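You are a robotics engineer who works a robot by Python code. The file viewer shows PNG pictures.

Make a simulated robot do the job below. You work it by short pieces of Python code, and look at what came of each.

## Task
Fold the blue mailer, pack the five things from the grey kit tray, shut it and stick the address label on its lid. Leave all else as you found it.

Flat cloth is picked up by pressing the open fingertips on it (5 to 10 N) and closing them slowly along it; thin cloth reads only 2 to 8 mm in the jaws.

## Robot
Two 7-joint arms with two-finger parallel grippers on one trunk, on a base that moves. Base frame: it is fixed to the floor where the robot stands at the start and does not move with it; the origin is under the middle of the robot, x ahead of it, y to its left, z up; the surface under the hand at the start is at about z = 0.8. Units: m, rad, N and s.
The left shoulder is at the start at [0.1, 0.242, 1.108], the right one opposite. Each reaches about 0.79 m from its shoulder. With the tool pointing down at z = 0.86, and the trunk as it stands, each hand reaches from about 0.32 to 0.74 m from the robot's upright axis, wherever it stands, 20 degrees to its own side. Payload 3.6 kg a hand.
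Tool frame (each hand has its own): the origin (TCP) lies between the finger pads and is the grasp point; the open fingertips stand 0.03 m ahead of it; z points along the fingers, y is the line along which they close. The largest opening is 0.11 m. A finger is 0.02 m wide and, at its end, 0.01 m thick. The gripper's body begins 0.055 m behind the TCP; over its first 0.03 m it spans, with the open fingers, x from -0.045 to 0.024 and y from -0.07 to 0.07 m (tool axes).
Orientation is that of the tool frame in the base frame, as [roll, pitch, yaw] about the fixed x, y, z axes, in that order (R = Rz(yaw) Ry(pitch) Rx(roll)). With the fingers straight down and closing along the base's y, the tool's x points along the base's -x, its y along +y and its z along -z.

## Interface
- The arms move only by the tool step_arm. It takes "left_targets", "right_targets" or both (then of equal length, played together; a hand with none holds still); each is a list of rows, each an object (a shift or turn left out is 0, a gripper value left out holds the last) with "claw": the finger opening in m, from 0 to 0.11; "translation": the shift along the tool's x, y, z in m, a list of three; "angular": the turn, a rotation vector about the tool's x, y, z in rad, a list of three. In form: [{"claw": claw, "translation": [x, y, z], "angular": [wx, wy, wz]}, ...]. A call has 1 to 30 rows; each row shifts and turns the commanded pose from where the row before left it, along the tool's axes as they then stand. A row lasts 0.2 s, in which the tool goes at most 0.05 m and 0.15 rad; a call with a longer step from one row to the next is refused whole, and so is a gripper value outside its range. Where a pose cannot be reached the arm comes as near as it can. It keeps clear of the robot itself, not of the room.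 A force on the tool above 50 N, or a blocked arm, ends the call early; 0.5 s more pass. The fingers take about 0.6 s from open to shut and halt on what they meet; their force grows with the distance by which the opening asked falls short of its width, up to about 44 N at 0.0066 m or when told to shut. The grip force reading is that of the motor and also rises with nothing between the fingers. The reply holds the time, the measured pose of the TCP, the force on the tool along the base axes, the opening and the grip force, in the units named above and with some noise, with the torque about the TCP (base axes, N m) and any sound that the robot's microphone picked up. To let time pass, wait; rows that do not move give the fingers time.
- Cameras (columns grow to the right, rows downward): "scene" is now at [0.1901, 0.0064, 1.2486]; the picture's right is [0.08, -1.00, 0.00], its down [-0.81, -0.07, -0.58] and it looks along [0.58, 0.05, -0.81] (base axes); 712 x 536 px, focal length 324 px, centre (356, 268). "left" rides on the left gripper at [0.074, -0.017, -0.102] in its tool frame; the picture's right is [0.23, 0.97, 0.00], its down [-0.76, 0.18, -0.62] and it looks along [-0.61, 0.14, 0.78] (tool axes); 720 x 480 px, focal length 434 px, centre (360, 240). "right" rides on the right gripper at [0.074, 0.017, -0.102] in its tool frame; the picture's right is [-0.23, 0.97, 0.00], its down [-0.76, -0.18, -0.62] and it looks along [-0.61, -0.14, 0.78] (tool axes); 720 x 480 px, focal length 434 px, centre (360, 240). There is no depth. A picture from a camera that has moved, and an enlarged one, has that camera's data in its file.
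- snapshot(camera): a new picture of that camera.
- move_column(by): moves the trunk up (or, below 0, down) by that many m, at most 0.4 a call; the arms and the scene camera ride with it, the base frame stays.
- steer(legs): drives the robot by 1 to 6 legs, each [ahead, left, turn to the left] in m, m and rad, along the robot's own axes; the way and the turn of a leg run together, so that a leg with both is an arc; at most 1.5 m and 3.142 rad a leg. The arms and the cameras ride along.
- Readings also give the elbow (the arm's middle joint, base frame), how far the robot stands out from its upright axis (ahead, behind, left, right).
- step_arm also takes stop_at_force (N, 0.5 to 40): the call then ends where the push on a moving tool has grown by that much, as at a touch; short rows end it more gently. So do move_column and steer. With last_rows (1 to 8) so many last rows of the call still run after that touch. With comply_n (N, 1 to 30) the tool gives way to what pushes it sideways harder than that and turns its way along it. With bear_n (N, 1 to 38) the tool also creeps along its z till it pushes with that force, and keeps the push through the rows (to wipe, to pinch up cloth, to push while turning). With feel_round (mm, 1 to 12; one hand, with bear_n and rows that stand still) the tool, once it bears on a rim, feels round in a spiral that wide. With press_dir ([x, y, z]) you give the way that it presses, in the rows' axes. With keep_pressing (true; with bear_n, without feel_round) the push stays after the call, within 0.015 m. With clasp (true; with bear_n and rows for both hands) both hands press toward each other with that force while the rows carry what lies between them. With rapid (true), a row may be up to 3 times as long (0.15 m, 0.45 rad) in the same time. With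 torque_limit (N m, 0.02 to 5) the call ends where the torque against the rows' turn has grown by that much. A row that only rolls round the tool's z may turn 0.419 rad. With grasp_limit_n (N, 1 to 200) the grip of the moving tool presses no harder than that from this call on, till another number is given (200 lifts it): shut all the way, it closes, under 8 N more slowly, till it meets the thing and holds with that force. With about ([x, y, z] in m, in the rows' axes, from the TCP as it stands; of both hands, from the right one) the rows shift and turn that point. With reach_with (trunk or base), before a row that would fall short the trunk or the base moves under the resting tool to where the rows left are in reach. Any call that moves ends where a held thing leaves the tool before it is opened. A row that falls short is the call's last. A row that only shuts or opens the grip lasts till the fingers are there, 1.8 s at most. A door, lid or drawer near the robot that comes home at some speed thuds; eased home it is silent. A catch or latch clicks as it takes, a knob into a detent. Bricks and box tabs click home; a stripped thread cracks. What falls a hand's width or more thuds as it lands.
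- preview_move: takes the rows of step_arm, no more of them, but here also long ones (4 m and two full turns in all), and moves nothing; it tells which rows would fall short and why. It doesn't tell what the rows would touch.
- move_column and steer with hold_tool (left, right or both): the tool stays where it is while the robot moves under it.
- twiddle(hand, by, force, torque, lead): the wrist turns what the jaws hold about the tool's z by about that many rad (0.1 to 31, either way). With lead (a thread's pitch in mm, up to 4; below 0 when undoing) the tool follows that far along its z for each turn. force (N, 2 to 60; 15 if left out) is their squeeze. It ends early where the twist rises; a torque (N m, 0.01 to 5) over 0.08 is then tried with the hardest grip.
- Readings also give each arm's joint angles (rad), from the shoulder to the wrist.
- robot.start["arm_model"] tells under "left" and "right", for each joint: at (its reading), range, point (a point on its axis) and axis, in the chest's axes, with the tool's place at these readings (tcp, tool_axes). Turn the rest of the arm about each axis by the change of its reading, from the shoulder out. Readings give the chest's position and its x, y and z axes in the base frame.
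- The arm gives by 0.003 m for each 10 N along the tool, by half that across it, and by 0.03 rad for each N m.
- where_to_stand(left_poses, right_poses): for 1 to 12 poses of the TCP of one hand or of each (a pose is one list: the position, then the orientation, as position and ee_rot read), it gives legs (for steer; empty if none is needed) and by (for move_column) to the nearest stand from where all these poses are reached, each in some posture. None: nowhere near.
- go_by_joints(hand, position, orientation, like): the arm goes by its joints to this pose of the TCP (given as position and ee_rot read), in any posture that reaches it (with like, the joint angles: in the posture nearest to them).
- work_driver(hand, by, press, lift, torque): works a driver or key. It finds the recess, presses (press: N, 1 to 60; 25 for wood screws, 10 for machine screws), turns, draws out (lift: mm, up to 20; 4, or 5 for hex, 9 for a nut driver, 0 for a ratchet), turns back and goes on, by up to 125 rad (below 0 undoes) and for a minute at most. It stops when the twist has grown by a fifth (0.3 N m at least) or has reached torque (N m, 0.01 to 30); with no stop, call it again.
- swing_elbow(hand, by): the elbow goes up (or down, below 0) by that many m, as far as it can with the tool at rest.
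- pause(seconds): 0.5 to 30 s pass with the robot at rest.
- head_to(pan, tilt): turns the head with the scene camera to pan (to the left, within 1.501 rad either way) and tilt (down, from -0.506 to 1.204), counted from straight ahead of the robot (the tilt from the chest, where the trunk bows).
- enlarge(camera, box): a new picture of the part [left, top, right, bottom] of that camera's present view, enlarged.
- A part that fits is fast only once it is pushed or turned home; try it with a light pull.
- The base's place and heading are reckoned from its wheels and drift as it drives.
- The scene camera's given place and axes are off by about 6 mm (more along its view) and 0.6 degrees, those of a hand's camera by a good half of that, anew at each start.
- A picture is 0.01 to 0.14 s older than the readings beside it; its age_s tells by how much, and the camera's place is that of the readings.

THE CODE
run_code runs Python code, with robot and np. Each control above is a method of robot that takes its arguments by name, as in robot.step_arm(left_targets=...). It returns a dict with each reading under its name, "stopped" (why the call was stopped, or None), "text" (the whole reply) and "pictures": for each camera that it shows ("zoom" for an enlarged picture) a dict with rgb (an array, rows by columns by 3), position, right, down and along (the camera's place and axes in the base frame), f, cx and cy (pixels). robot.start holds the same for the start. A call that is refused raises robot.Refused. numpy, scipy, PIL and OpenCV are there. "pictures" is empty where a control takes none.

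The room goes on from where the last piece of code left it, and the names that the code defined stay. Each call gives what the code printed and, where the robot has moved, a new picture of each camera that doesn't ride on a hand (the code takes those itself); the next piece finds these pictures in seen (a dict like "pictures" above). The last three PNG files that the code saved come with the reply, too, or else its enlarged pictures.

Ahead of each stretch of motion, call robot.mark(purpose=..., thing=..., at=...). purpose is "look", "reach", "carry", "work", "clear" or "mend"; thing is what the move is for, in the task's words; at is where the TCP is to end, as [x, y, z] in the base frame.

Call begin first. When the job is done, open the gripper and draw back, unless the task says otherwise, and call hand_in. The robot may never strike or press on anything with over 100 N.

Request:
begin()

```text
The code runs in /workdir/runs/start0.
time_s: 0.0
left_position: [0.4616, 0.2189, 1.0717]
left_ee_rot: [3.141, 0.0, -3.141]
left_wrist_force: [0.8, -0.2, 0.1]
left_torque: [0.03, -0.01, -0.03]
left_finger_gap: 0.11
left_grasp_force: 0.1
left_joint angles: [2.231, 0.85, -1.606, 1.916, 2.702, -2.169, 1.854]
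left_elbow: [0.3081, 0.4566, 1.2014]
right_position: [0.3991, -0.1026, 1.1128]
right_ee_rot: [3.141, -0.003, 3.142]
right_wrist_force: [0.2, -0.9, -0.1]
right_torque: [0.01, 0.01, 0.0]
right_finger_gap: 0.1097
right_grasp_force: 0.1
right_joint angles: [2.395, 0.557, -1.592, 1.96, -1.662, 2.023, -2.395]
right_elbow: [0.3311, -0.3821, 1.2649]
trunk travel left (down, up): [-0.225, 0.538]
robot x, y, heading: [-0.0023, 0.0011, -0.004]
stands out: [0.516, 0.27, 0.521, 0.44]
chest position: [0.081, -0.0002, 1.1133]
chest axes: [[0.9747, 0.0, -0.2234], [0.0, 1.0, -0.0001], [0.2234, 0.0001, 0.9747]]
head pan, tilt: [0.084, 0.948]
at 0 s; pictures: scene
```

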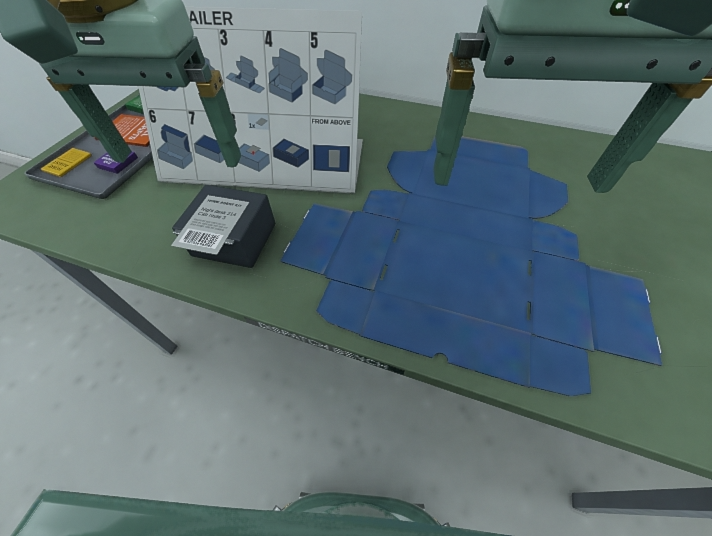

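```python
print(robot.start.keys())
print(robot.start['text'])
print(robot.start['arm_model'])
from PIL import Image
import cv2
def save(p,name):
    Image.fromarray(np.asarray(p['rgb']).astype(np.uint8)).save(name)
r=robot.enlarge(camera='scene',box=[130,0,380,200]); save(r['pictures']['zoom'],'a.png')
print(r['pictures']['zoom']['rgb'].shape)
r=robot.snapshot(camera='left'); save(r['pictures']['left'],'l.png'); L0=r['pictures']['left']
r=robot.snapshot(camera='right'); save(r['pictures']['right'],'r.png'); R0=r['pictures']['right']
print({k:v for k,v in R0.items() if k!='rgb'})
S0=robot.start['pictures']['scene']
print({k:v for k,v in S0.items() if k!='rgb'})
```

```text
dict_keys(['stopped', 'text', 'time_s', 'left_position', 'left_ee_rot', 'left_wrist_force', 'left_torque', 'left_finger_gap', 'left_grasp_force', 'left_joint angles', 'left_elbow', 'right_position', 'right_ee_rot', 'right_wrist_force', 'right_torque', 'right_finger_gap', 'right_grasp_force', 'right_joint angles', 'right_elbow', 'trunk travel left (down, up)', 'robot x, y, heading', 'stands out', 'chest position', 'chest axes', 'head pan, tilt', 'pictures', 'arm_model'])
time_s: 0.0
left_position: [0.4616, 0.2189, 1.0717]
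left_ee_rot: [3.141, 0.0, -3.141]
left_wrist_force: [0.8, -0.2, 0.1]
left_torque: [0.03, -0.01, -0.03]
left_finger_gap: 0.11
left_grasp_force: 0.1
left_joint angles: [2.231, 0.85, -1.606, 1.916, 2.702, -2.169, 1.854]
left_elbow: [0.3081, 0.4566, 1.2014]
right_position: [0.3991, -0.1026, 1.1128]
right_ee_rot: [3.141, -0.003, 3.142]
right_wrist_force: [0.2, -0.9, -0.1]
right_torque: [0.01, 0.01, 0.0]
right_finger_gap: 0.1097
right_grasp_force: 0.1
right_joint angles: [2.395, 0.557, -1.592, 1.96, -1.662, 2.023, -2.395]
right_elbow: [0.3311, -0.3821, 1.2649]
trunk travel left (down, up): [-0.225, 0.538]
robot x, y, heading: [-0.0023, 0.0011, -0.004]
stands out: [0.516, 0.27, 0.521, 0.44]
chest position: [0.081, -0.0002, 1.1133]
chest axes: [[0.9747, 0.0, -0.2234], [0.0, 1.0, -0.0001], [0.2234, 0.0001, 0.9747]]
head pan, tilt: [0.084, 0.948]
{'left': {'at': [2.23071, 0.8498, -1.60588, 1.91672, 2.70125, -2.16997, 1.85406], 'range': [[-1.15192, 2.96706], [-0.40143, 2.56563], [-2.56563, 2.56563], [0.03491, 2.51327], [-2.86234, 2.86234], [-2.86234, 2.86234], [-3.00197, 3.00197]], 'point': [[0.0193, 0.1736, 0.0002], [0.0193, 0.2416, 0.0002], [0.0681, 0.312, 0.0381], [0.1999, 0.4568, 0.1392], [0.2572, 0.3902, 0.1794], [0.3358, 0.2187, 0.2322], [0.3481, 0.2187, 0.1786]], 'axis': [[0.0, -1.0, -0.0001], [-0.6135, -0.0001, 0.7897], [-0.5213, -0.7511, -0.405], [0.5923, 0.0233, -0.8054], [-0.4012, 0.8754, -0.2697], [-0.9225, 0.2414, 0.3011], [-0.224, 0.0003, 0.9746]], 'slides': [False, False, False, False, False, False, False], 'tcp': [0.3783, 0.2187, 0.047], 'tool_axes': [[-0.9746, -0.001, -0.224], [-0.0009, 1.0, -0.0005], [0.224, -0.0003, -0.9746]]}, 'right': {'at': [2.39389, 0.55676, -1.59157, 1.96053, -1.6619, 2.02353, -2.39459], 'range': [[-1.15192, 2.96706], [-0.40143, 2.56563], [-2.56563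, 2.56563], [0.03491, 2.51327], [-2.86234, 2.86234], [-2.86234, 2.86234], [-3.00197, 3.00197]], 'point': [[0.0193, -0.1737, 0.0001], [0.0193, -0.2418, 0.0001], [0.0733, -0.2912, 0.0584], [0.2102, -0.3819, 0.2054], [0.2416, -0.2959, 0.2363], [0.2664, -0.1028, 0.2577], [0.2787, -0.1028, 0.204]], 'axis': [[0.0, -1.0, -0.0001], [0.7337, 0.0, -0.6795], [0.5769, -0.5284, 0.6228], [-0.7261, 0.0175, 0.6874], [0.1269, 0.9859, 0.1089], [-0.4622, 0.6351, -0.6189], [0.2231, 0.0, -0.9748]], 'slides': [False, False, False, False, False, False, False], 'tcp': [0.3088, -0.1028, 0.0724], 'tool_axes': [[-0.9748, -0.0003, -0.2231], [-0.0003, 1.0, -0.0001], [0.2231, 0.0, -0.9748]]}}
(536, 712, 3)
{'position': array([ 0.3243, -0.0856,  1.2141]), 'right': array([ 2.277e-01,  9.737e-01, -4.000e-04]), 'down': array([ 0.7626, -0.178 ,  0.6218]), 'along': array([ 0.6054, -0.1418, -0.7832]), 'f': 434.0, 'cx': 360.0, 'cy': 240.0, 'age_s': 0.026}
{'position': array([0.1901, 0.0064, 1.2486]), 'right': array([ 0.0829, -0.9966,  0.    ]), 'down': array([-0.8093, -0.0673, -0.5835]), 'along': array([ 0.5815,  0.0484, -0.8121]), 'f': 324.0, 'cx': 356.0, 'cy': 268.0, 'age_s': 0.045}
at 0 s; pictures: a.png, l.png, r.png
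```

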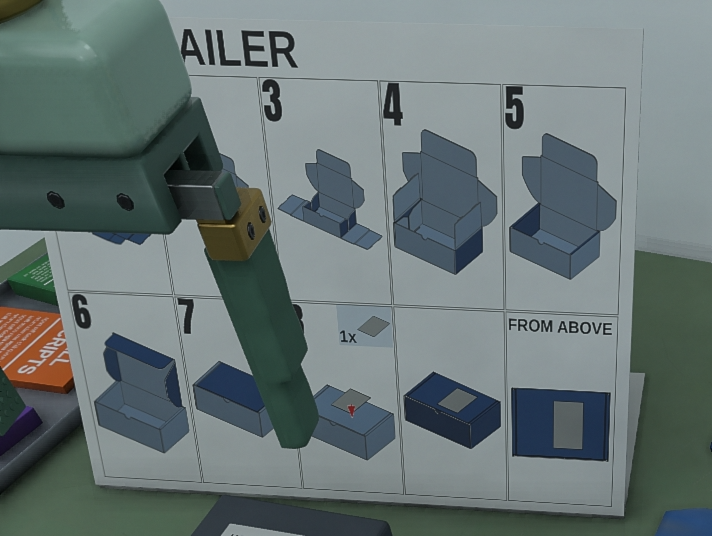

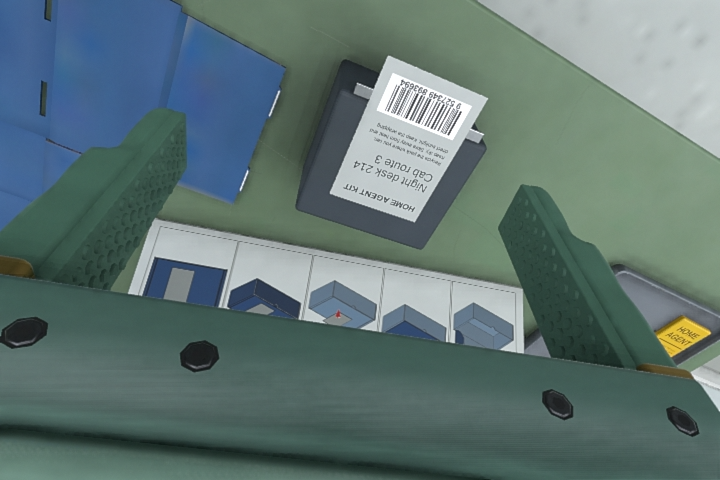

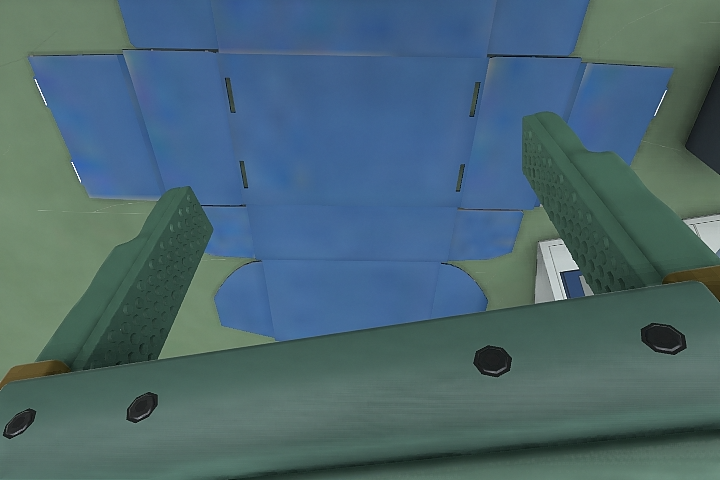

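```python
Z={}
def zoom(cam,box,name=None):
    r=robot.enlarge(camera=cam,box=box); p=r['pictures']['zoom']
    if name: save(p,name)
    return p
Z['m']=zoom('scene',[270,110,680,418],'a.png')
Z['t']=zoom('scene',[10,80,190,215],'b.png')
Z['c']=zoom('scene',[220,25,360,130],'c.png')
print({k:v for k,v in Z['m'].items() if k!='rgb'})
```

```text
{'position': array([0.1901, 0.0064, 1.2486]), 'right': array([ 0.0829, -0.9966,  0.    ]), 'down': array([-0.8093, -0.0673, -0.5835]), 'along': array([ 0.5815,  0.0484, -0.8121]), 'f': 562.7, 'cx': 149.3, 'cy': 274.9, 'age_s': 0.045}
at 0 s; pictures: a.png, b.png, c.png
```

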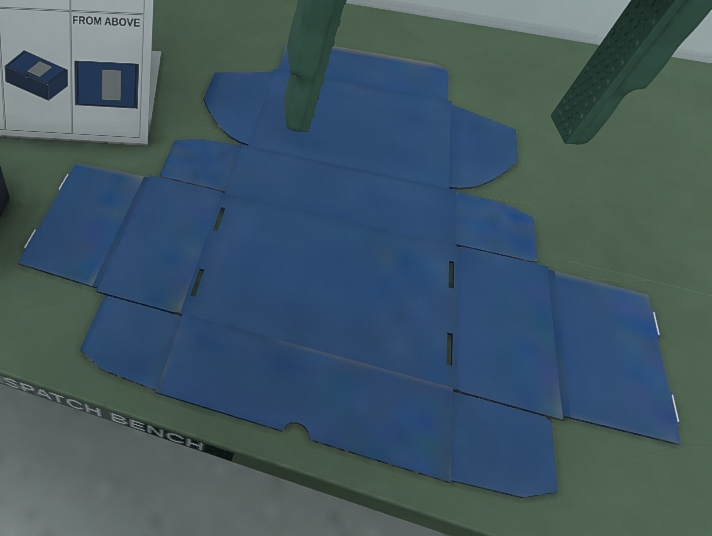

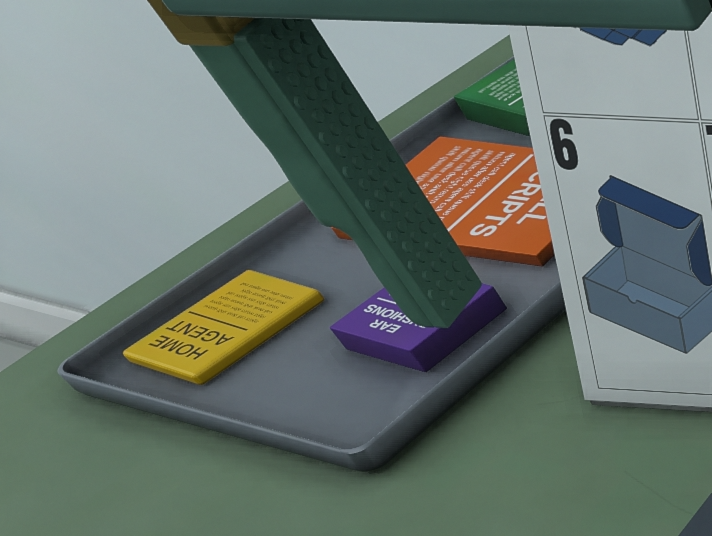

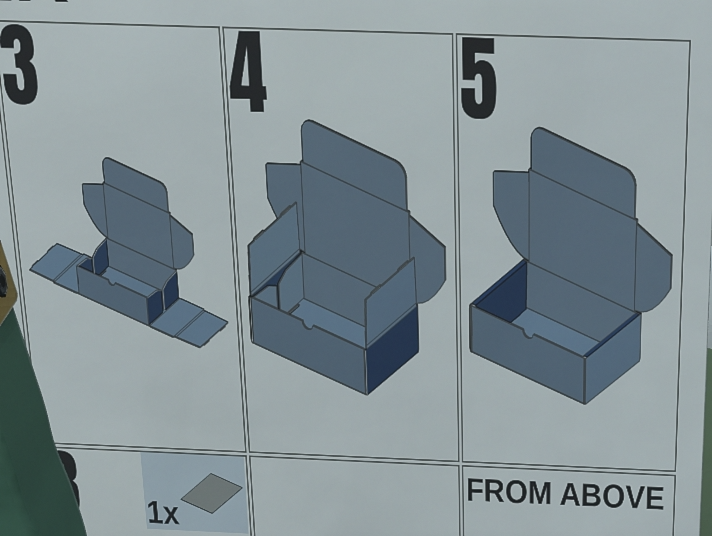

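```python
def ray(p,u,v):
    d=np.array(p['along'])+np.array(p['right'])*(u-p['cx'])/p['f']+np.array(p['down'])*(v-p['cy'])/p['f']
    return np.array(p['position']),d/np.linalg.norm(d)
def onz(p,u,v,z):
    o,d=ray(p,u,v); return o+d*(z-o[2])/d[2]
def tri(*obs):
    A=np.zeros((3,3));b=np.zeros(3);rs=[]
    for p,u,v in obs:
        o,d=ray(p,u,v); M=np.eye(3)-np.outer(d,d);A+=M;b+=M@o;rs.append((o,M))
    x=np.linalg.solve(A,b)
    return x,[round(float(np.linalg.norm(M@(x-o))),4) for o,M in rs]
def proj(p,X):
    X=np.asarray(X,float)-np.array(p['position'])
    w=X@np.array(p['along'])
    return np.stack([p['cx']+p['f']*(X@np.array(p['right']))/w,p['cy']+p['f']*(X@np.array(p['down']))/w],-1)
np.set_printoptions(precision=4,suppress=True,linewidth=150)
m=Z['m']
pairs=[((451,274),(244,174)),((449,348),(230,95)),((219,218),(461,178)),((197,282),(475,99)),((679,443),(29,55)),((648,295),(89,197)),((19,264),(673,68))]
for a,b in pairs: print(tri((m,*a),(R0,*b)))
for a,b in [((19,264),(287,68)),((76,165),(233,203)),((197,282),(43,98))]: print(tri((m,*a),(L0,*b)))
def ortho(p,z,x0,x1,y0,y1,res=0.001):
    xs=np.arange(x1,x0,-res); ys=np.arange(y1,y0,-res)
    X,Y=np.meshgrid(xs,ys,indexing='ij')
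    uv=proj(p,np.stack([X,Y,np.full_like(X,z)],-1)).astype(np.float32)
    return cv2.remap(np.asarray(p['rgb']).astype(np.uint8),uv[...,0],uv[...,1],cv2.INTER_CUBIC)
Image.fromarray(ortho(S0,0.8,0.1,1.1,-0.6,0.9,0.0015)).save('a.png')
```

```text
(array([ 0.5141, -0.248 ,  0.8281]), [0.0028, 0.0028])
(array([ 0.4355, -0.2288,  0.8281]), [0.0027, 0.0027])
(array([ 0.5778, -0.0339,  0.8136]), [0.0014, 0.0014])
(array([ 0.4943, -0.0141,  0.8159]), [0.0014, 0.0014])
(array([ 0.3628, -0.3721,  0.8404]), [0.0016, 0.0016])
(array([ 0.4949, -0.4043,  0.8431]), [0.0024, 0.0024])
(array([0.5061, 0.16  , 0.8119]), [0.0008, 0.0008])
(array([0.516 , 0.1661, 0.795 ]), [0.0016, 0.0016])
(array([0.6626, 0.13  , 0.7969]), [0.0007, 0.0007])
(array([ 0.5547, -0.0232,  0.7901]), [0.0345, 0.0345])
at 0 s; pictures: a.png
```

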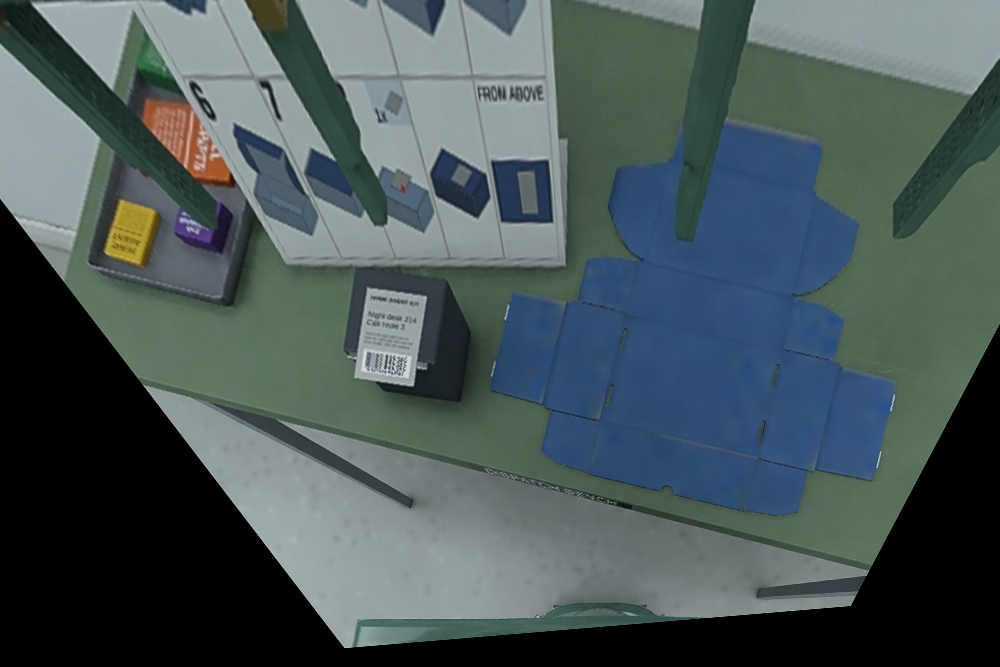

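```python
Z['m1']=zoom('scene',[270,180,430,300],'a.png')
Z['m2']=zoom('scene',[500,240,680,400],'b.png')
Z['m3']=zoom('scene',[300,270,480,405],'c.png')
```

```text
at 0 s; pictures: a.png, b.png, c.png
```

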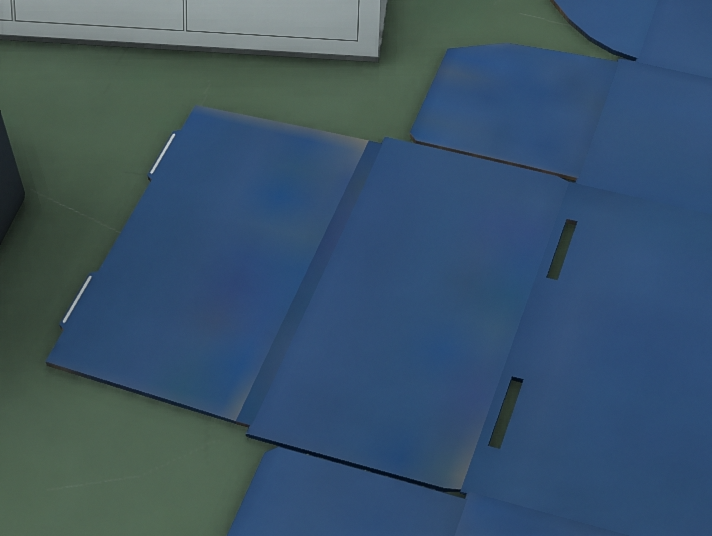

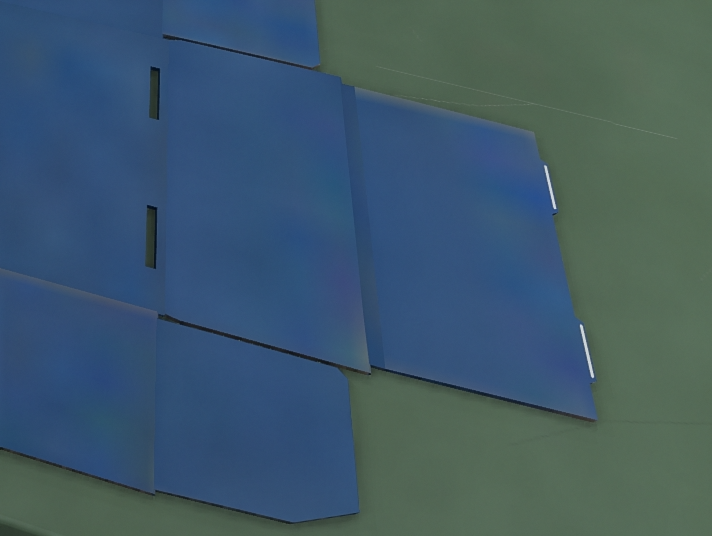

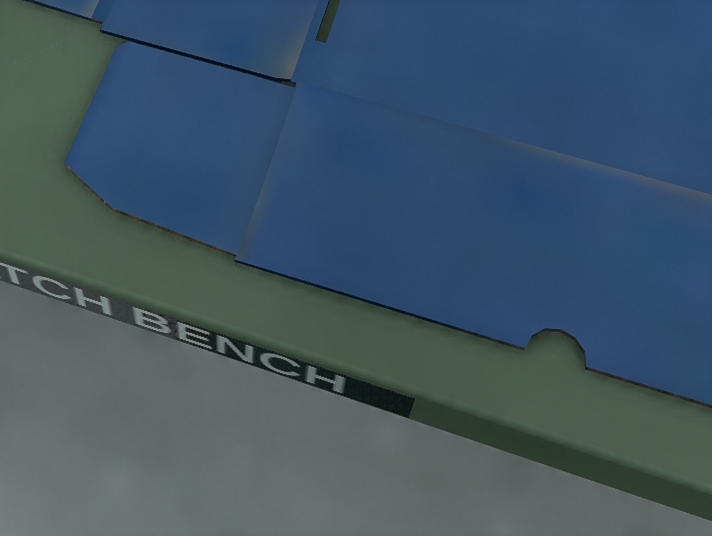

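```python
Z['m4']=zoom('scene',[380,120,590,278],'a.png')
Z['r1']=zoom('right',[0,0,330,220],'b.png')
Z['l1']=zoom('left',[0,0,330,220],'c.png')
```

```text
at 0 s; pictures: a.png, b.png, c.png
```

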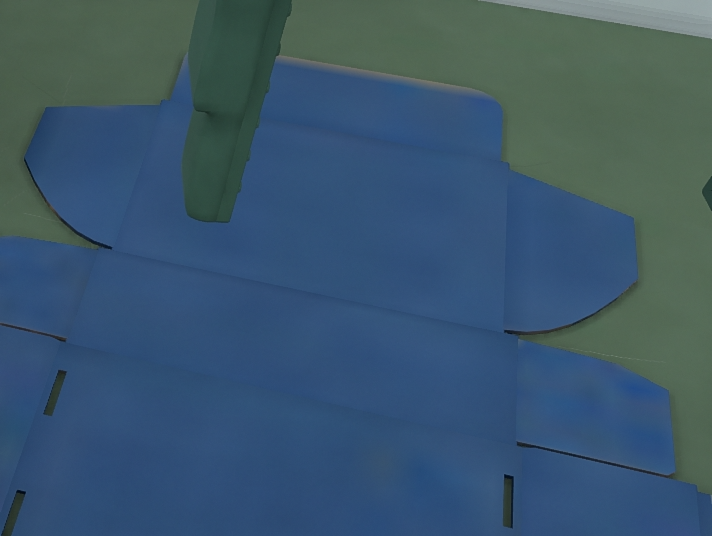

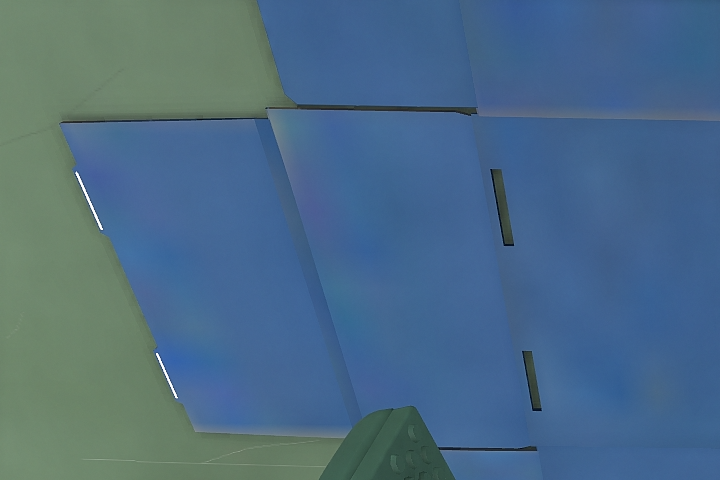

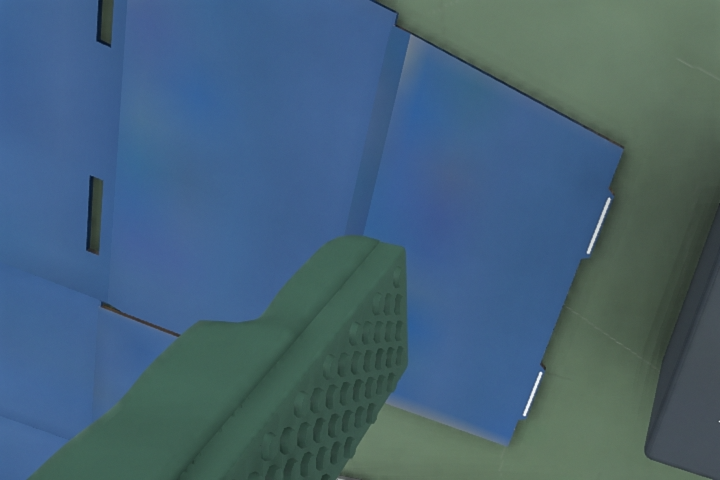

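```python
Z['r2']=zoom('right',[390,0,720,220],'a.png')
Z['r3']=zoom('right',[190,140,550,380],'b.png')
Z['l2']=zoom('left',[260,30,590,250],'c.png')
```

```text
at 0 s; pictures: a.png, b.png, c.png
```

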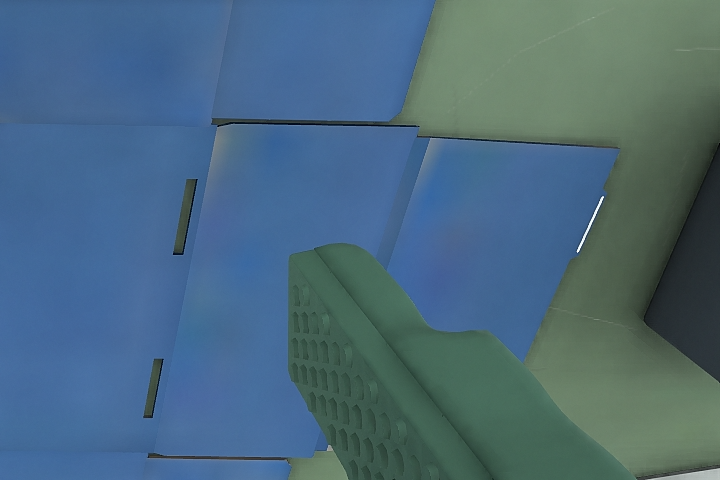

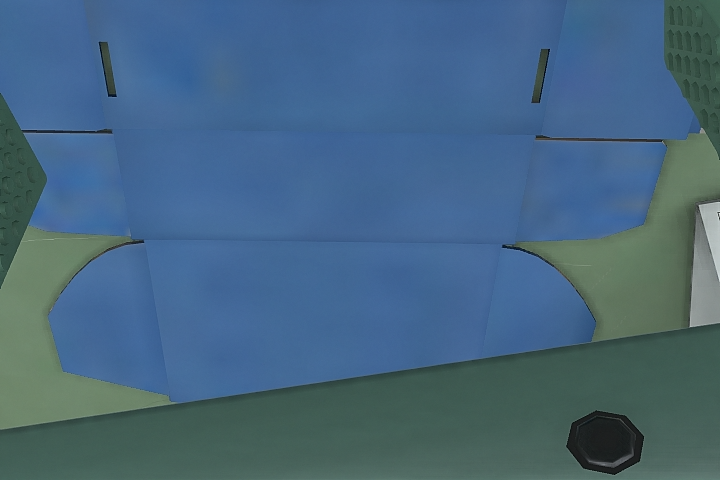

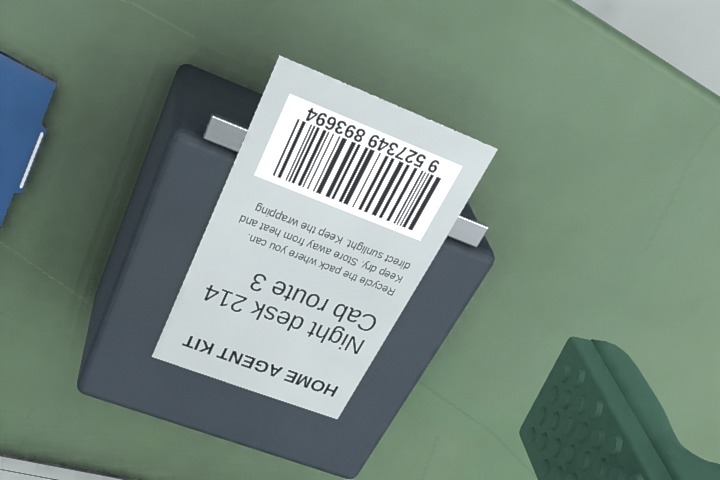

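```python
from scipy.optimize import least_squares
from scipy.spatial.transform import Rotation as Rot
camof={'m':'scene','m1':'scene','m2':'scene','m3':'scene','m4':'scene','r1':'right','r2':'right','r3':'right','l1':'left','l2':'left'}
OB={
'sFR_nr':[('m2',156,269),('r1',490,169)],'sFR_nl':[('m2',146,267),('r1',501,169)],'sFR_fl':[('m2',147,206),('r1',514,246)],'sFR_fr':[('m2',157,207),('r1',504,246)],
'sBR_nr':[('m2',159,120),('r1',522,351)],'sBR_nl':[('m2',150,118),('r1',531,351)],'sBR_fl':[('m2',150,67),('r1',541,411)],'sBR_fr':[('m2',160,68),('r1',533,411)],
'Ro_n':[('m2',371,373),('r1',265,109)],'Ri_no':[('m2',596,419),('r1',60,123)],'Ri_fo':[('m2',534,131),('r1',196,432)],'Ri_ni':[('m2',385,369),('r1',254,120)],
'Rt1':[('m2',593,377),('r1',76,172)],'Rt2':[('m2',581,325),('r1',102,229)],'Rt3':[('m2',555,208),('r1',157,354)],'Rt4':[('m2',545,167),('r1',177,397)],
'scr1':[('m2',534,103),('r1',203,464)],'scr2':[('m2',678,138),('r1',83,459)],
'sFL_fl':[('m1',512,377),('r2',184,255),('l1',111,46)],'sFL_fr':[('m1',523,379),('r2',173,255),('l1',97,42)],'sFL_nr':[('m1',500,448),('r2',187,179)],'sFL_nl':[('m1',488,446),('r2',198,179)],
'sBL_fl':[('m1',567,219),('r2',153,418),('l1',99,254)],'sBL_fr':[('m1',577,221),('r2',143,418),('l1',86,250)],'sBL_nr':[('m1',557,279),('r2',154,359),('l1',90,176)],'sBL_nl':[('m1',546,277),('r2',163,359),('l1',103,179)],
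'Lo_n':[('m1',247,434),('r2',419,127),('l1',396,13)],'Li_no':[('m1',47,363),('r2',619,149),('l1',623,149)],'Li_ni':[('m1',236,419),('r2',430,138),('l1',410,34)],'Li_fo':[('m1',197,106),('l1',510,445)],
'Lt1':[('m1',64,321),('r2',603,197),('l1',609,199)],'Lt2':[('m1',90,277),('r2',578,251),('l1',589,252)],'Lt3':[('m1',151,173),('l1',541,373)],'Lt4':[('m1',174,135),('l1',525,415)],
'wR1':[('m4',638,281),('r3',48,314)],'wR2':[('m4',634,217),('r3',63,371)],'wL1':[('m4',25,158),('r3',596,322)],
'lidR':[('m4',505,331),('r3',145,242)],'lidL':[('m4',112,247),('r3',502,246)],'bkR':[('m4',517,443),('r3',112,133)],'bkL':[('m4',66,340),('r3',536,138)],
}
def corr(p,c):
    # c: 3 shift + 3 rotvec in camera axes
    R=np.stack([p['right'],p['down'],p['along']],1); U,_,Vt=np.linalg.svd(R); R=U@Vt
    R2=R@Rot.from_rotvec(c[3:]).as_matrix()
    q=dict(p); q['position']=np.array(p['position'])+R@c[:3]; q['right'],q['down'],q['along']=R2.T
    return q
names=list(OB); cams=['scene','right','left']
X0=np.array([tri(*[(Z[k],u,v) for k,u,v in OB[n]])[0] for n in names])
sig={'scene':np.array([.004,.004,.007,.008,.008,.008]),'right':np.array([.0025,.0025,.004,.006,.006,.006]),'left':np.array([.0025,.0025,.004,.006,.006,.006])}
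def res(x):
    C={c:x[6*i:6*i+6] for i,c in enumerate(cams)}; zb=x[18]; X=x[19:].reshape(-1,3); r=[]
    P={k:corr(Z[k],C[camof[k]]) for k in camof}
    for n,Xi in zip(names,X):
        for k,u,v in OB[n]: r+=list((proj(P[k],Xi)-[u,v])/1.0)
        if n[0]=='s' and n[1]!='c': r.append((Xi[2]-zb)/0.0002)
        if n[:3]=='scr': r.append((Xi[2]-zb+0.002)/0.001)
    for c in cams: r+=list(C[c]/sig[c])
    return np.array(r)
s=least_squares(res,np.r_[np.zeros(18),0.8,X0.ravel()],loss='soft_l1')
CC={c:s.x[6*i:6*i+6] for i,c in enumerate(cams)}
print(CC,s.x[18],s.cost)
cov=np.linalg.inv(s.jac.T@s.jac); print('sd zb',np.sqrt(cov[18,18]))
PT=dict(zip(names,s.x[19:].reshape(-1,3)))
for n in names: print(n,PT[n], round(PT[n][2]-s.x[18],4))
```

```text
{'scene': array([ 0.0001,  0.001 , -0.0081, -0.0004, -0.0025,  0.0087]), 'right': array([ 0.0007,  0.0007,  0.0007, -0.0031,  0.0006, -0.0036]), 'left': array([-0.0004, -0.0005,  0.0007, -0.0007, -0.0004,  0.0015])} 0.8043785391644345 9.469965753940741
sd zb 0.006502227411211805
sFR_nr [ 0.4276 -0.2389  0.8044] 0.0
sFR_nl [ 0.4285 -0.2345  0.8044] 0.0
sFR_fl [ 0.4614 -0.2425  0.8044] -0.0
sFR_fr [ 0.4606 -0.2469  0.8044] 0.0
sBR_nr [ 0.5116 -0.2597  0.8044] -0.0
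sBR_nl [ 0.5126 -0.2555  0.8044] -0.0
sBR_fl [ 0.5454 -0.2633  0.8044] -0.0
sBR_fr [ 0.5447 -0.2677  0.8044] 0.0
Ro_n [ 0.3841 -0.3185  0.8051] 0.0007
Ri_no [ 0.3698 -0.4028  0.807 ] 0.0026
Ri_fo [ 0.5166 -0.4399  0.8067] 0.0023
Ri_ni [ 0.3872 -0.3264  0.8032] -0.0012
Rt1 [ 0.3886 -0.4104  0.8065] 0.0021
Rt2 [ 0.4129 -0.4165  0.8061] 0.0018
Rt3 [ 0.4731 -0.4318  0.8058] 0.0014
Rt4 [ 0.4971 -0.4384  0.8044] 0.0
scr1 [ 0.5374 -0.4518  0.8024] -0.002
scr2 [ 0.5204 -0.5125  0.8024] -0.0019
sFL_fl [ 0.5177 -0.0152  0.8044] 0.0
sFL_fr [ 0.5171 -0.0197  0.8044] -0.0
sFL_nr [ 0.4841 -0.0116  0.8044] 0.0
sFL_nl [ 0.485  -0.0071  0.8044] 0.0
sBL_fl [ 0.6018 -0.036   0.8044] -0.0
sBL_fr [ 0.6009 -0.0406  0.8044] -0.0
sBL_nr [ 0.5684 -0.0324  0.8044] 0.0
sBL_nl [ 0.569  -0.028   0.8044] -0.0
Lo_n [0.484  0.0837 0.8039] -0.0005
Li_no [0.5124 0.1666 0.8032] -0.0012
Li_ni [0.4897 0.0885 0.8046] 0.0002
Li_fo [0.6618 0.1306 0.8006] -0.0038
Lt1 [0.5323 0.1636 0.8045] 0.0001
Lt2 [0.5561 0.158  0.8039] -0.0005
Lt3 [0.6167 0.1431 0.8038] -0.0006
Lt4 [0.6412 0.1372 0.8028] -0.0015
wR1 [ 0.6977 -0.3752  0.8027] -0.0017
wR2 [ 0.7509 -0.3869  0.8064] 0.002
wL1 [ 0.7871 -0.0136  0.8036] -0.0008
lidR [ 0.6504 -0.2877  0.8033] -0.0011
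lidL [ 0.7034 -0.068   0.8045] 0.0001
bkR [ 0.5694 -0.2765  0.8014] -0.003
bkL [ 0.6256 -0.0402  0.8033] -0.001
at 0 s; pictures: none, as the robot has not moved
```

```python
sl=np.array([PT[n] for n in names if n[0]=='s' and n[1]!='c'])
C0=sl.mean(0)
dR=np.mean([PT[n] for n in names if n[:3] in('sFR','sBR')],0); dL=np.mean([PT[n] for n in names if n[:3] in('sFL','sBL')],0)
yaw0=np.arctan2(*(dL-dR)[[1,0]])-np.pi/2
print(C0,np.degrees(yaw0))
def Rz(a): return Rot.from_euler('z',a).as_matrix()
def cp(p,cam): return corr(p,CC[cam])
def orthoB(p,C,yaw,h,u0,u1,v0,v1,res=0.0005,grid=0.05):
    us=np.arange(u1,u0,-res); vs=np.arange(v1,v0,-res)
    U,V=np.meshgrid(us,vs,indexing='ij')
    W=np.stack([U,V,np.full_like(U,h)],-1)@Rz(yaw).T+C
    uv=proj(p,W).astype(np.float32)
    im=cv2.remap(np.asarray(p['rgb']).astype(np.uint8),uv[...,0],uv[...,1],cv2.INTER_CUBIC)
    im=np.ascontiguousarray(np.clip(im*1.5,0,255).astype(np.uint8))
    if grid:
        for u in np.arange(np.ceil(u0/grid)*grid,u1,grid):
            y=int(round((u1-u)/res)); cv2.putText(im,'%.2f'%u,(0,y),0,0.4,(255,255,0),1)
            for v in np.arange(np.ceil(v0/grid)*grid,v1,grid):
                x=int(round((v1-v)/res)); cv2.drawMarker(im,(x,y),(255,255,0),0,5,1)
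        for v in np.arange(np.ceil(v0/grid)*grid,v1,grid):
            cv2.putText(im,'%.2f'%v,(int(round((v1-v)/res))-15,12),0,0.4,(255,255,0),1)
    return im
Image.fromarray(orthoB(cp(Z['m'],'scene'),C0,yaw0,0,-0.23,0.43,-0.33,0.33,0.0006)).save('a.png')
def toB(X,C=None,yaw=None):
    C=C0 if C is None else C; yaw=yaw0 if yaw is None else yaw
    return (np.asarray(X)-C)@Rz(yaw)
for n in names: print(n,toB(PT[n]))
def pb(k,u,v,h=0): return toB(onz(cp(Z[k],camof[k]),u,v,C0[2]+h))
for lab,k,u,v in [('front wall corner L','m3',236,260),('ear L a','m3',108,205),('ear L b','m3',66,162),('ear L c','m3',122,44),('baseFL','m3',296,86),('notch l','m3',527,347),('notch r','m3',586,368),('notch top','m3',556,329),('table edge','m3',414,398),('table edge2','m3',2,258),('table low','m3',409,418),
  ('fw corner R','m2',155,492),('earR a','m2',292,521),('earR b','m2',358,513),('earR c','m2',346,374),('baseFR','m2',158,314),('baseBR','m2',163,37),('tuck R','m4',500,100),('tuck R base','m4',503,162),('lid R far','m4',510,166),('lid L far','m4',162,102),('wL2','m4',46,107),('tuck far','m4',400,76),('bear R','m4',668,390),('bear R2','m4',675,470),('bw top R','m4',519,338)]:
    print(lab,pb(k,u,v))
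```

```text
[ 0.5148 -0.1375  0.8044] -13.948987062580237
sFR_nr [-0.0602 -0.1194  0.    ]
sFR_nl [-0.0604 -0.1149  0.    ]
sFR_fl [-0.0265 -0.1148 -0.    ]
sFR_fr [-0.0261 -0.1193  0.    ]
sBR_nr [ 0.0264 -0.1194 -0.    ]
sBR_nl [ 0.0263 -0.1151 -0.    ]
sBR_fl [ 0.06   -0.1147 -0.    ]
sBR_fr [ 0.0605 -0.1192  0.    ]
Ro_n [-0.0832 -0.2072  0.0007]
Ri_no [-0.0768 -0.2925  0.0026]
Ri_fo [ 0.0747 -0.2931  0.0023]
Ri_ni [-0.0783 -0.2141 -0.0012]
Rt1 [-0.0566 -0.2953  0.0021]
Rt2 [-0.0316 -0.2953  0.0018]
Rt3 [ 0.0305 -0.2957  0.0014]
Rt4 [ 0.0554 -0.2963  0.    ]
scr1 [ 0.0977 -0.2996 -0.002 ]
scr2 [ 0.0959 -0.3626 -0.0019]
sFL_fl [-0.0266  0.1194  0.    ]
sFL_fr [-0.0261  0.1149 -0.    ]
sFL_nr [-0.0601  0.1148  0.    ]
sFL_nl [-0.0604  0.1194  0.    ]
sBL_fl [ 0.06    0.1194 -0.    ]
sBL_fr [ 0.0603  0.1148 -0.    ]
sBL_nr [0.0268 0.1149 0.    ]
sBL_nl [ 0.0262  0.1193 -0.    ]
Lo_n [-0.0831  0.2072 -0.0005]
Li_no [-0.0756  0.2945 -0.0012]
Li_ni [-0.0788  0.2132  0.0002]
Li_fo [ 0.0781  0.2956 -0.0038]
Lt1 [-0.0556  0.2964  0.0001]
Lt2 [-0.0311  0.2967 -0.0005]
Lt3 [ 0.0313  0.2968 -0.0006]
Lt4 [ 0.0565  0.297  -0.0015]
wR1 [ 0.2348 -0.1867 -0.0017]
wR2 [ 0.2893 -0.1851  0.002 ]
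wL1 [ 0.2344  0.1858 -0.0008]
lidR [ 0.1678 -0.1131 -0.0011]
lidL [0.1663 0.1129 0.0001]
bkR [ 0.0865 -0.1217 -0.003 ]
bkL [ 0.0841  0.1212 -0.001 ]
front wall corner L [-0.1649  0.1203  0.    ]
ear L a [-0.1587  0.1744  0.    ]
ear L b [-0.1465  0.197   0.    ]
ear L c [-0.0874  0.1959  0.    ]
baseFL [-0.0844  0.1206  0.    ]
notch l [-0.1641  0.0103  0.    ]
notch r [-0.1652 -0.011   0.    ]
notch top [-0.1541  0.0016  0.    ]
table edge [-0.1948  0.0447  0.    ]
table edge2 [-0.1917  0.2044  0.    ]
table low [-0.2022  0.0447  0.    ]
fw corner R [-0.1638 -0.1209  0.    ]
earR a [-0.1585 -0.1725  0.    ]
earR b [-0.1471 -0.1975  0.    ]
earR c [-0.0866 -0.1974  0.    ]
baseFR [-0.0828 -0.1207  0.    ]
baseBR [ 0.0826 -0.1204  0.    ]
tuck R [ 0.3926 -0.1052  0.    ]
tuck R base [ 0.3236 -0.1086  0.    ]
lid R far [ 0.3207 -0.1129  0.    ]
lid L far [0.3203 0.1126 0.    ]
wL2 [0.2907 0.1863 0.    ]
tuck far [ 0.4005 -0.0388  0.    ]
bear R [ 0.1472 -0.1973  0.    ]
bear R2 [ 0.09   -0.1974  0.    ]
bw top R [ 0.163  -0.1205  0.    ]
at 0 s; pictures: a.png
```

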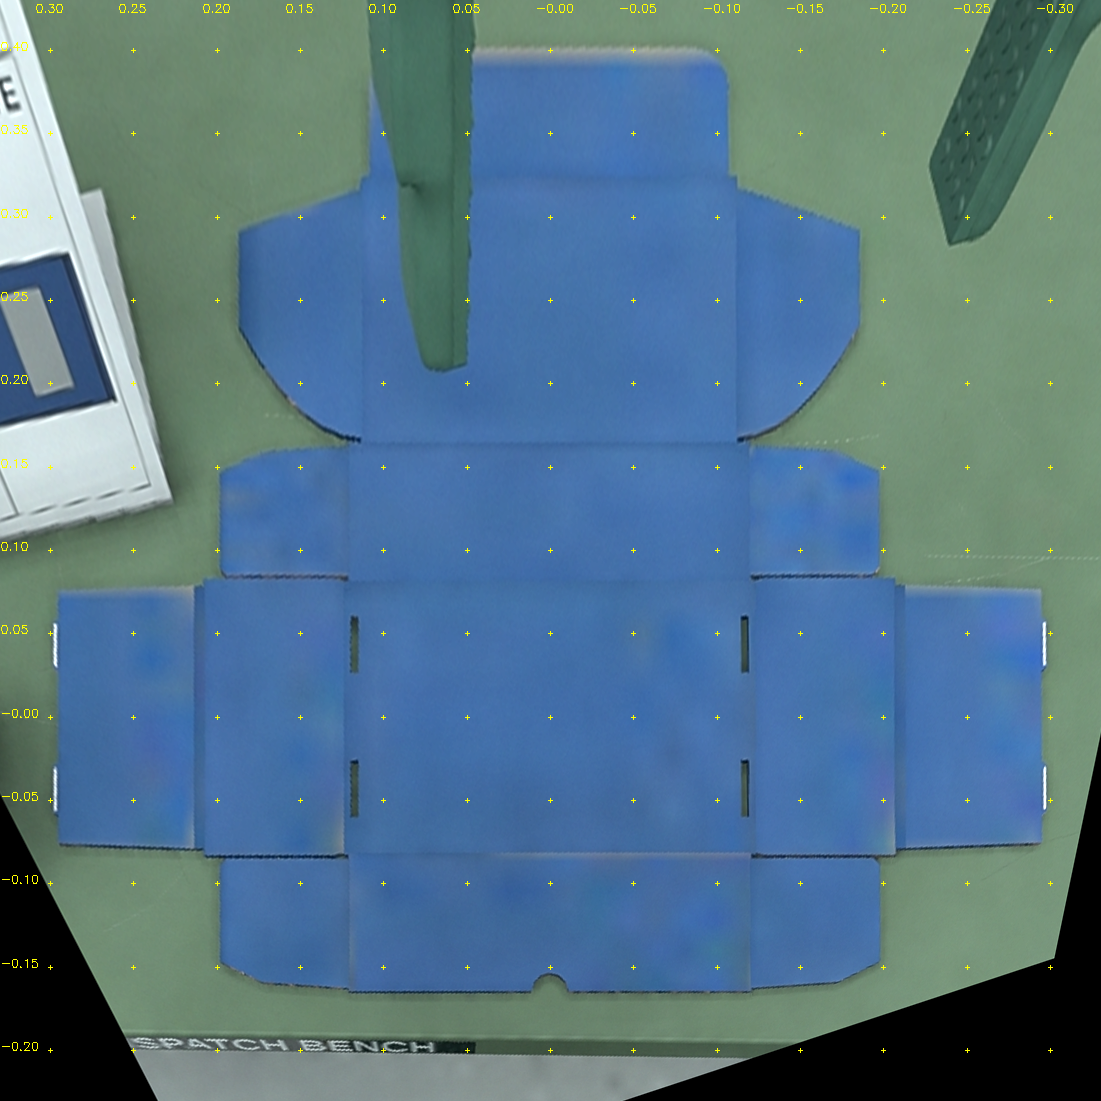

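```python
Z['f1']=zoom('scene',[380,40,580,190],'a.png')
Z['f2']=zoom('right',[470,90,650,210],'b.png')
Z['p']=zoom('scene',[160,170,300,275],'c.png')
st=robot.start
def Tof(r,h):
    return np.array(r[h+'_position']),Rot.from_euler('xyz',r[h+'_ee_rot']).as_matrix()
p,R=Tof(st,'right')
for q in [(0,-.055,.03),(0,.055,.03),(.01,.055,.03),(-.01,.055,.03),(0.01,.065,.03),(.01,.055,-.055),(.01,.055,0)]:
    print(q,proj(cp(Z['f1'],'scene'),p+R@q),proj(cp(Z['f2'],'right'),p+R@q))
```

```text
(0, -0.055, 0.03) [729.3637 524.2887] [-1032.6299   454.1702]
(0, 0.055, 0.03) [228.241  501.8833] [213.6376 203.7021]
(0.01, 0.055, 0.03) [231.9284 531.2804] [214.25    88.7371]
(-0.01, 0.055, 0.03) [224.7146 473.7697] [213.0756 309.1835]
(0.01, 0.065, 0.03) [186.3968 529.1874] [347.1274  60.8135]
(0.01, 0.055, -0.055) [345.7591 119.8703] [833.4977 931.8993]
(0.01, 0.055, 0) [264.3583 414.0713] [349.4347 272.8033]
at 0 s; pictures: a.png, b.png, c.png
```

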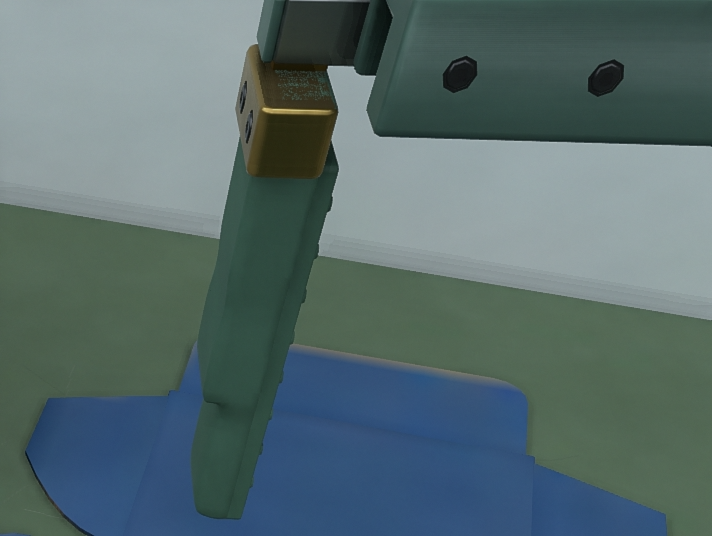

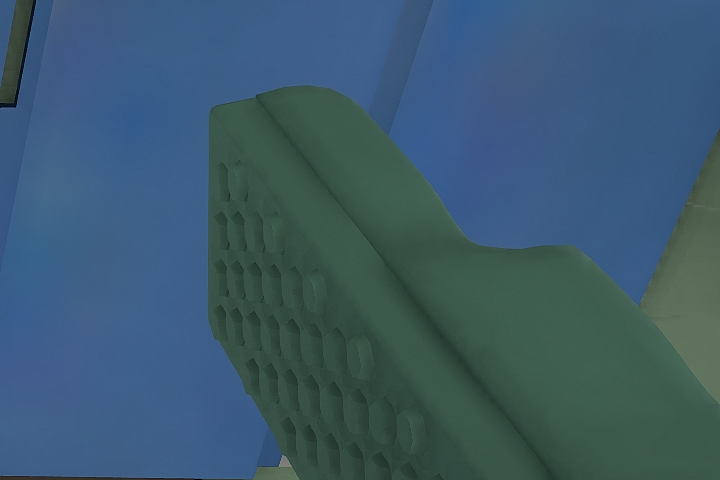

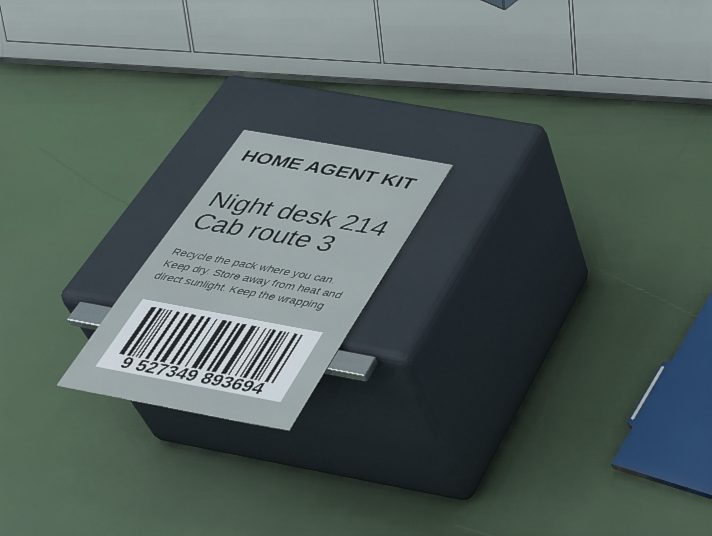

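```python
camof.update({'p':'scene','t':'scene','c':'scene'})
def T3(*obs):
    x,e=tri(*[(cp(Z[k],camof[k]),u,v) for k,u,v in obs]); return x,e
for lab,obs in [('lab NL',[('p',57,385),('l2',497,150)]),('lab NR',[('p',290,430),('l2',279,56)]),('lab FL',[('p',244,130),('l2',338,419)]),('lab FR',[('p',453,165),('l2',152,356)]),
 ('pr FR top',[('p',543,127),('l2',80,387)]),('pr FL top',[('p',228,78),('l2',354,477)]),('bar R',[('p',368,381),('l2',212,116)]),('pr NR bot',[('p',470,498),('l2',182,66)])]:
    x,e=T3(*obs); print(lab,x,toB(x),e)
Z['S']=S0; camof['S']='scene'; Z['L']=L0; camof['L']='left'; Z['R']=R0; camof['R']='right'
for lab,u,v in [('card base R',354,193),('card base L',158,183),('card foot R far',363,140),('tray NL',27,177),('tray NR',103,198),('table corner FL',135,90),('table near',0,238),('table nearR',712,468),('table far',712,139),('table far2',365,95),('leg',175,352),('leg2',574,503)]:
    print(lab,pb('S',u,v, -0.804 if 'leg' in lab else 0))
# card top corner: on plane through base line
o,d=ray(cp(S0,'scene'),362,10); print([toB(o+d*t) for t in (0.55,0.6,0.65,0.7)])
```

```text
lab NL [0.4767 0.313  0.8764] [-0.1456  0.428   0.072 ] [0.0, 0.0]
lab NR [0.4647 0.2376 0.8767] [-0.139   0.3519  0.0723] [0.0001, 0.0001]
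lab FL [0.5902 0.2958 0.876 ] [-0.0312  0.4387  0.0716] [0.0002, 0.0002]
lab FR [0.5776 0.2199 0.8768] [-0.0252  0.362   0.0724] [0.0001, 0.0001]
pr FR top [0.5993 0.1955 0.8749] [0.0018 0.3436 0.0705] [0.0007, 0.0007]
pr FL top [0.618  0.3119 0.8743] [-0.0081  0.461   0.0699] [0.0, 0.0]
bar R [0.4878 0.2224 0.8728] [-0.1129  0.3427  0.0685] [0.0001, 0.0001]
pr NR bot [0.4954 0.2121 0.8028] [-0.1031  0.3346 -0.0016] [0.0, 0.0]
card base R [0.1291 0.2281 0.    ]
card base L [0.0309 0.6338 0.    ]
card foot R far [0.3128 0.2672 0.    ]
tray NL [-0.0404  0.9186  0.    ]
tray NR [-0.0428  0.7108  0.    ]
table corner FL [0.348  0.9609 0.    ]
table near [-0.1891  0.8126  0.    ]
table nearR [-0.1943 -0.3255  0.    ]
table far [ 0.5681 -0.517   0.    ]
table far2 [0.5187 0.327  0.    ]
leg [-0.1261  0.9145 -0.804 ]
leg2 [-0.1491 -0.5798 -0.804 ]
[array([0.1493, 0.2198, 0.3005]), array([0.1952, 0.2344, 0.2868]), array([0.241 , 0.249 , 0.2732]), array([0.2869, 0.2636, 0.2596])]
at 0 s; pictures: none, as the robot has not moved
```

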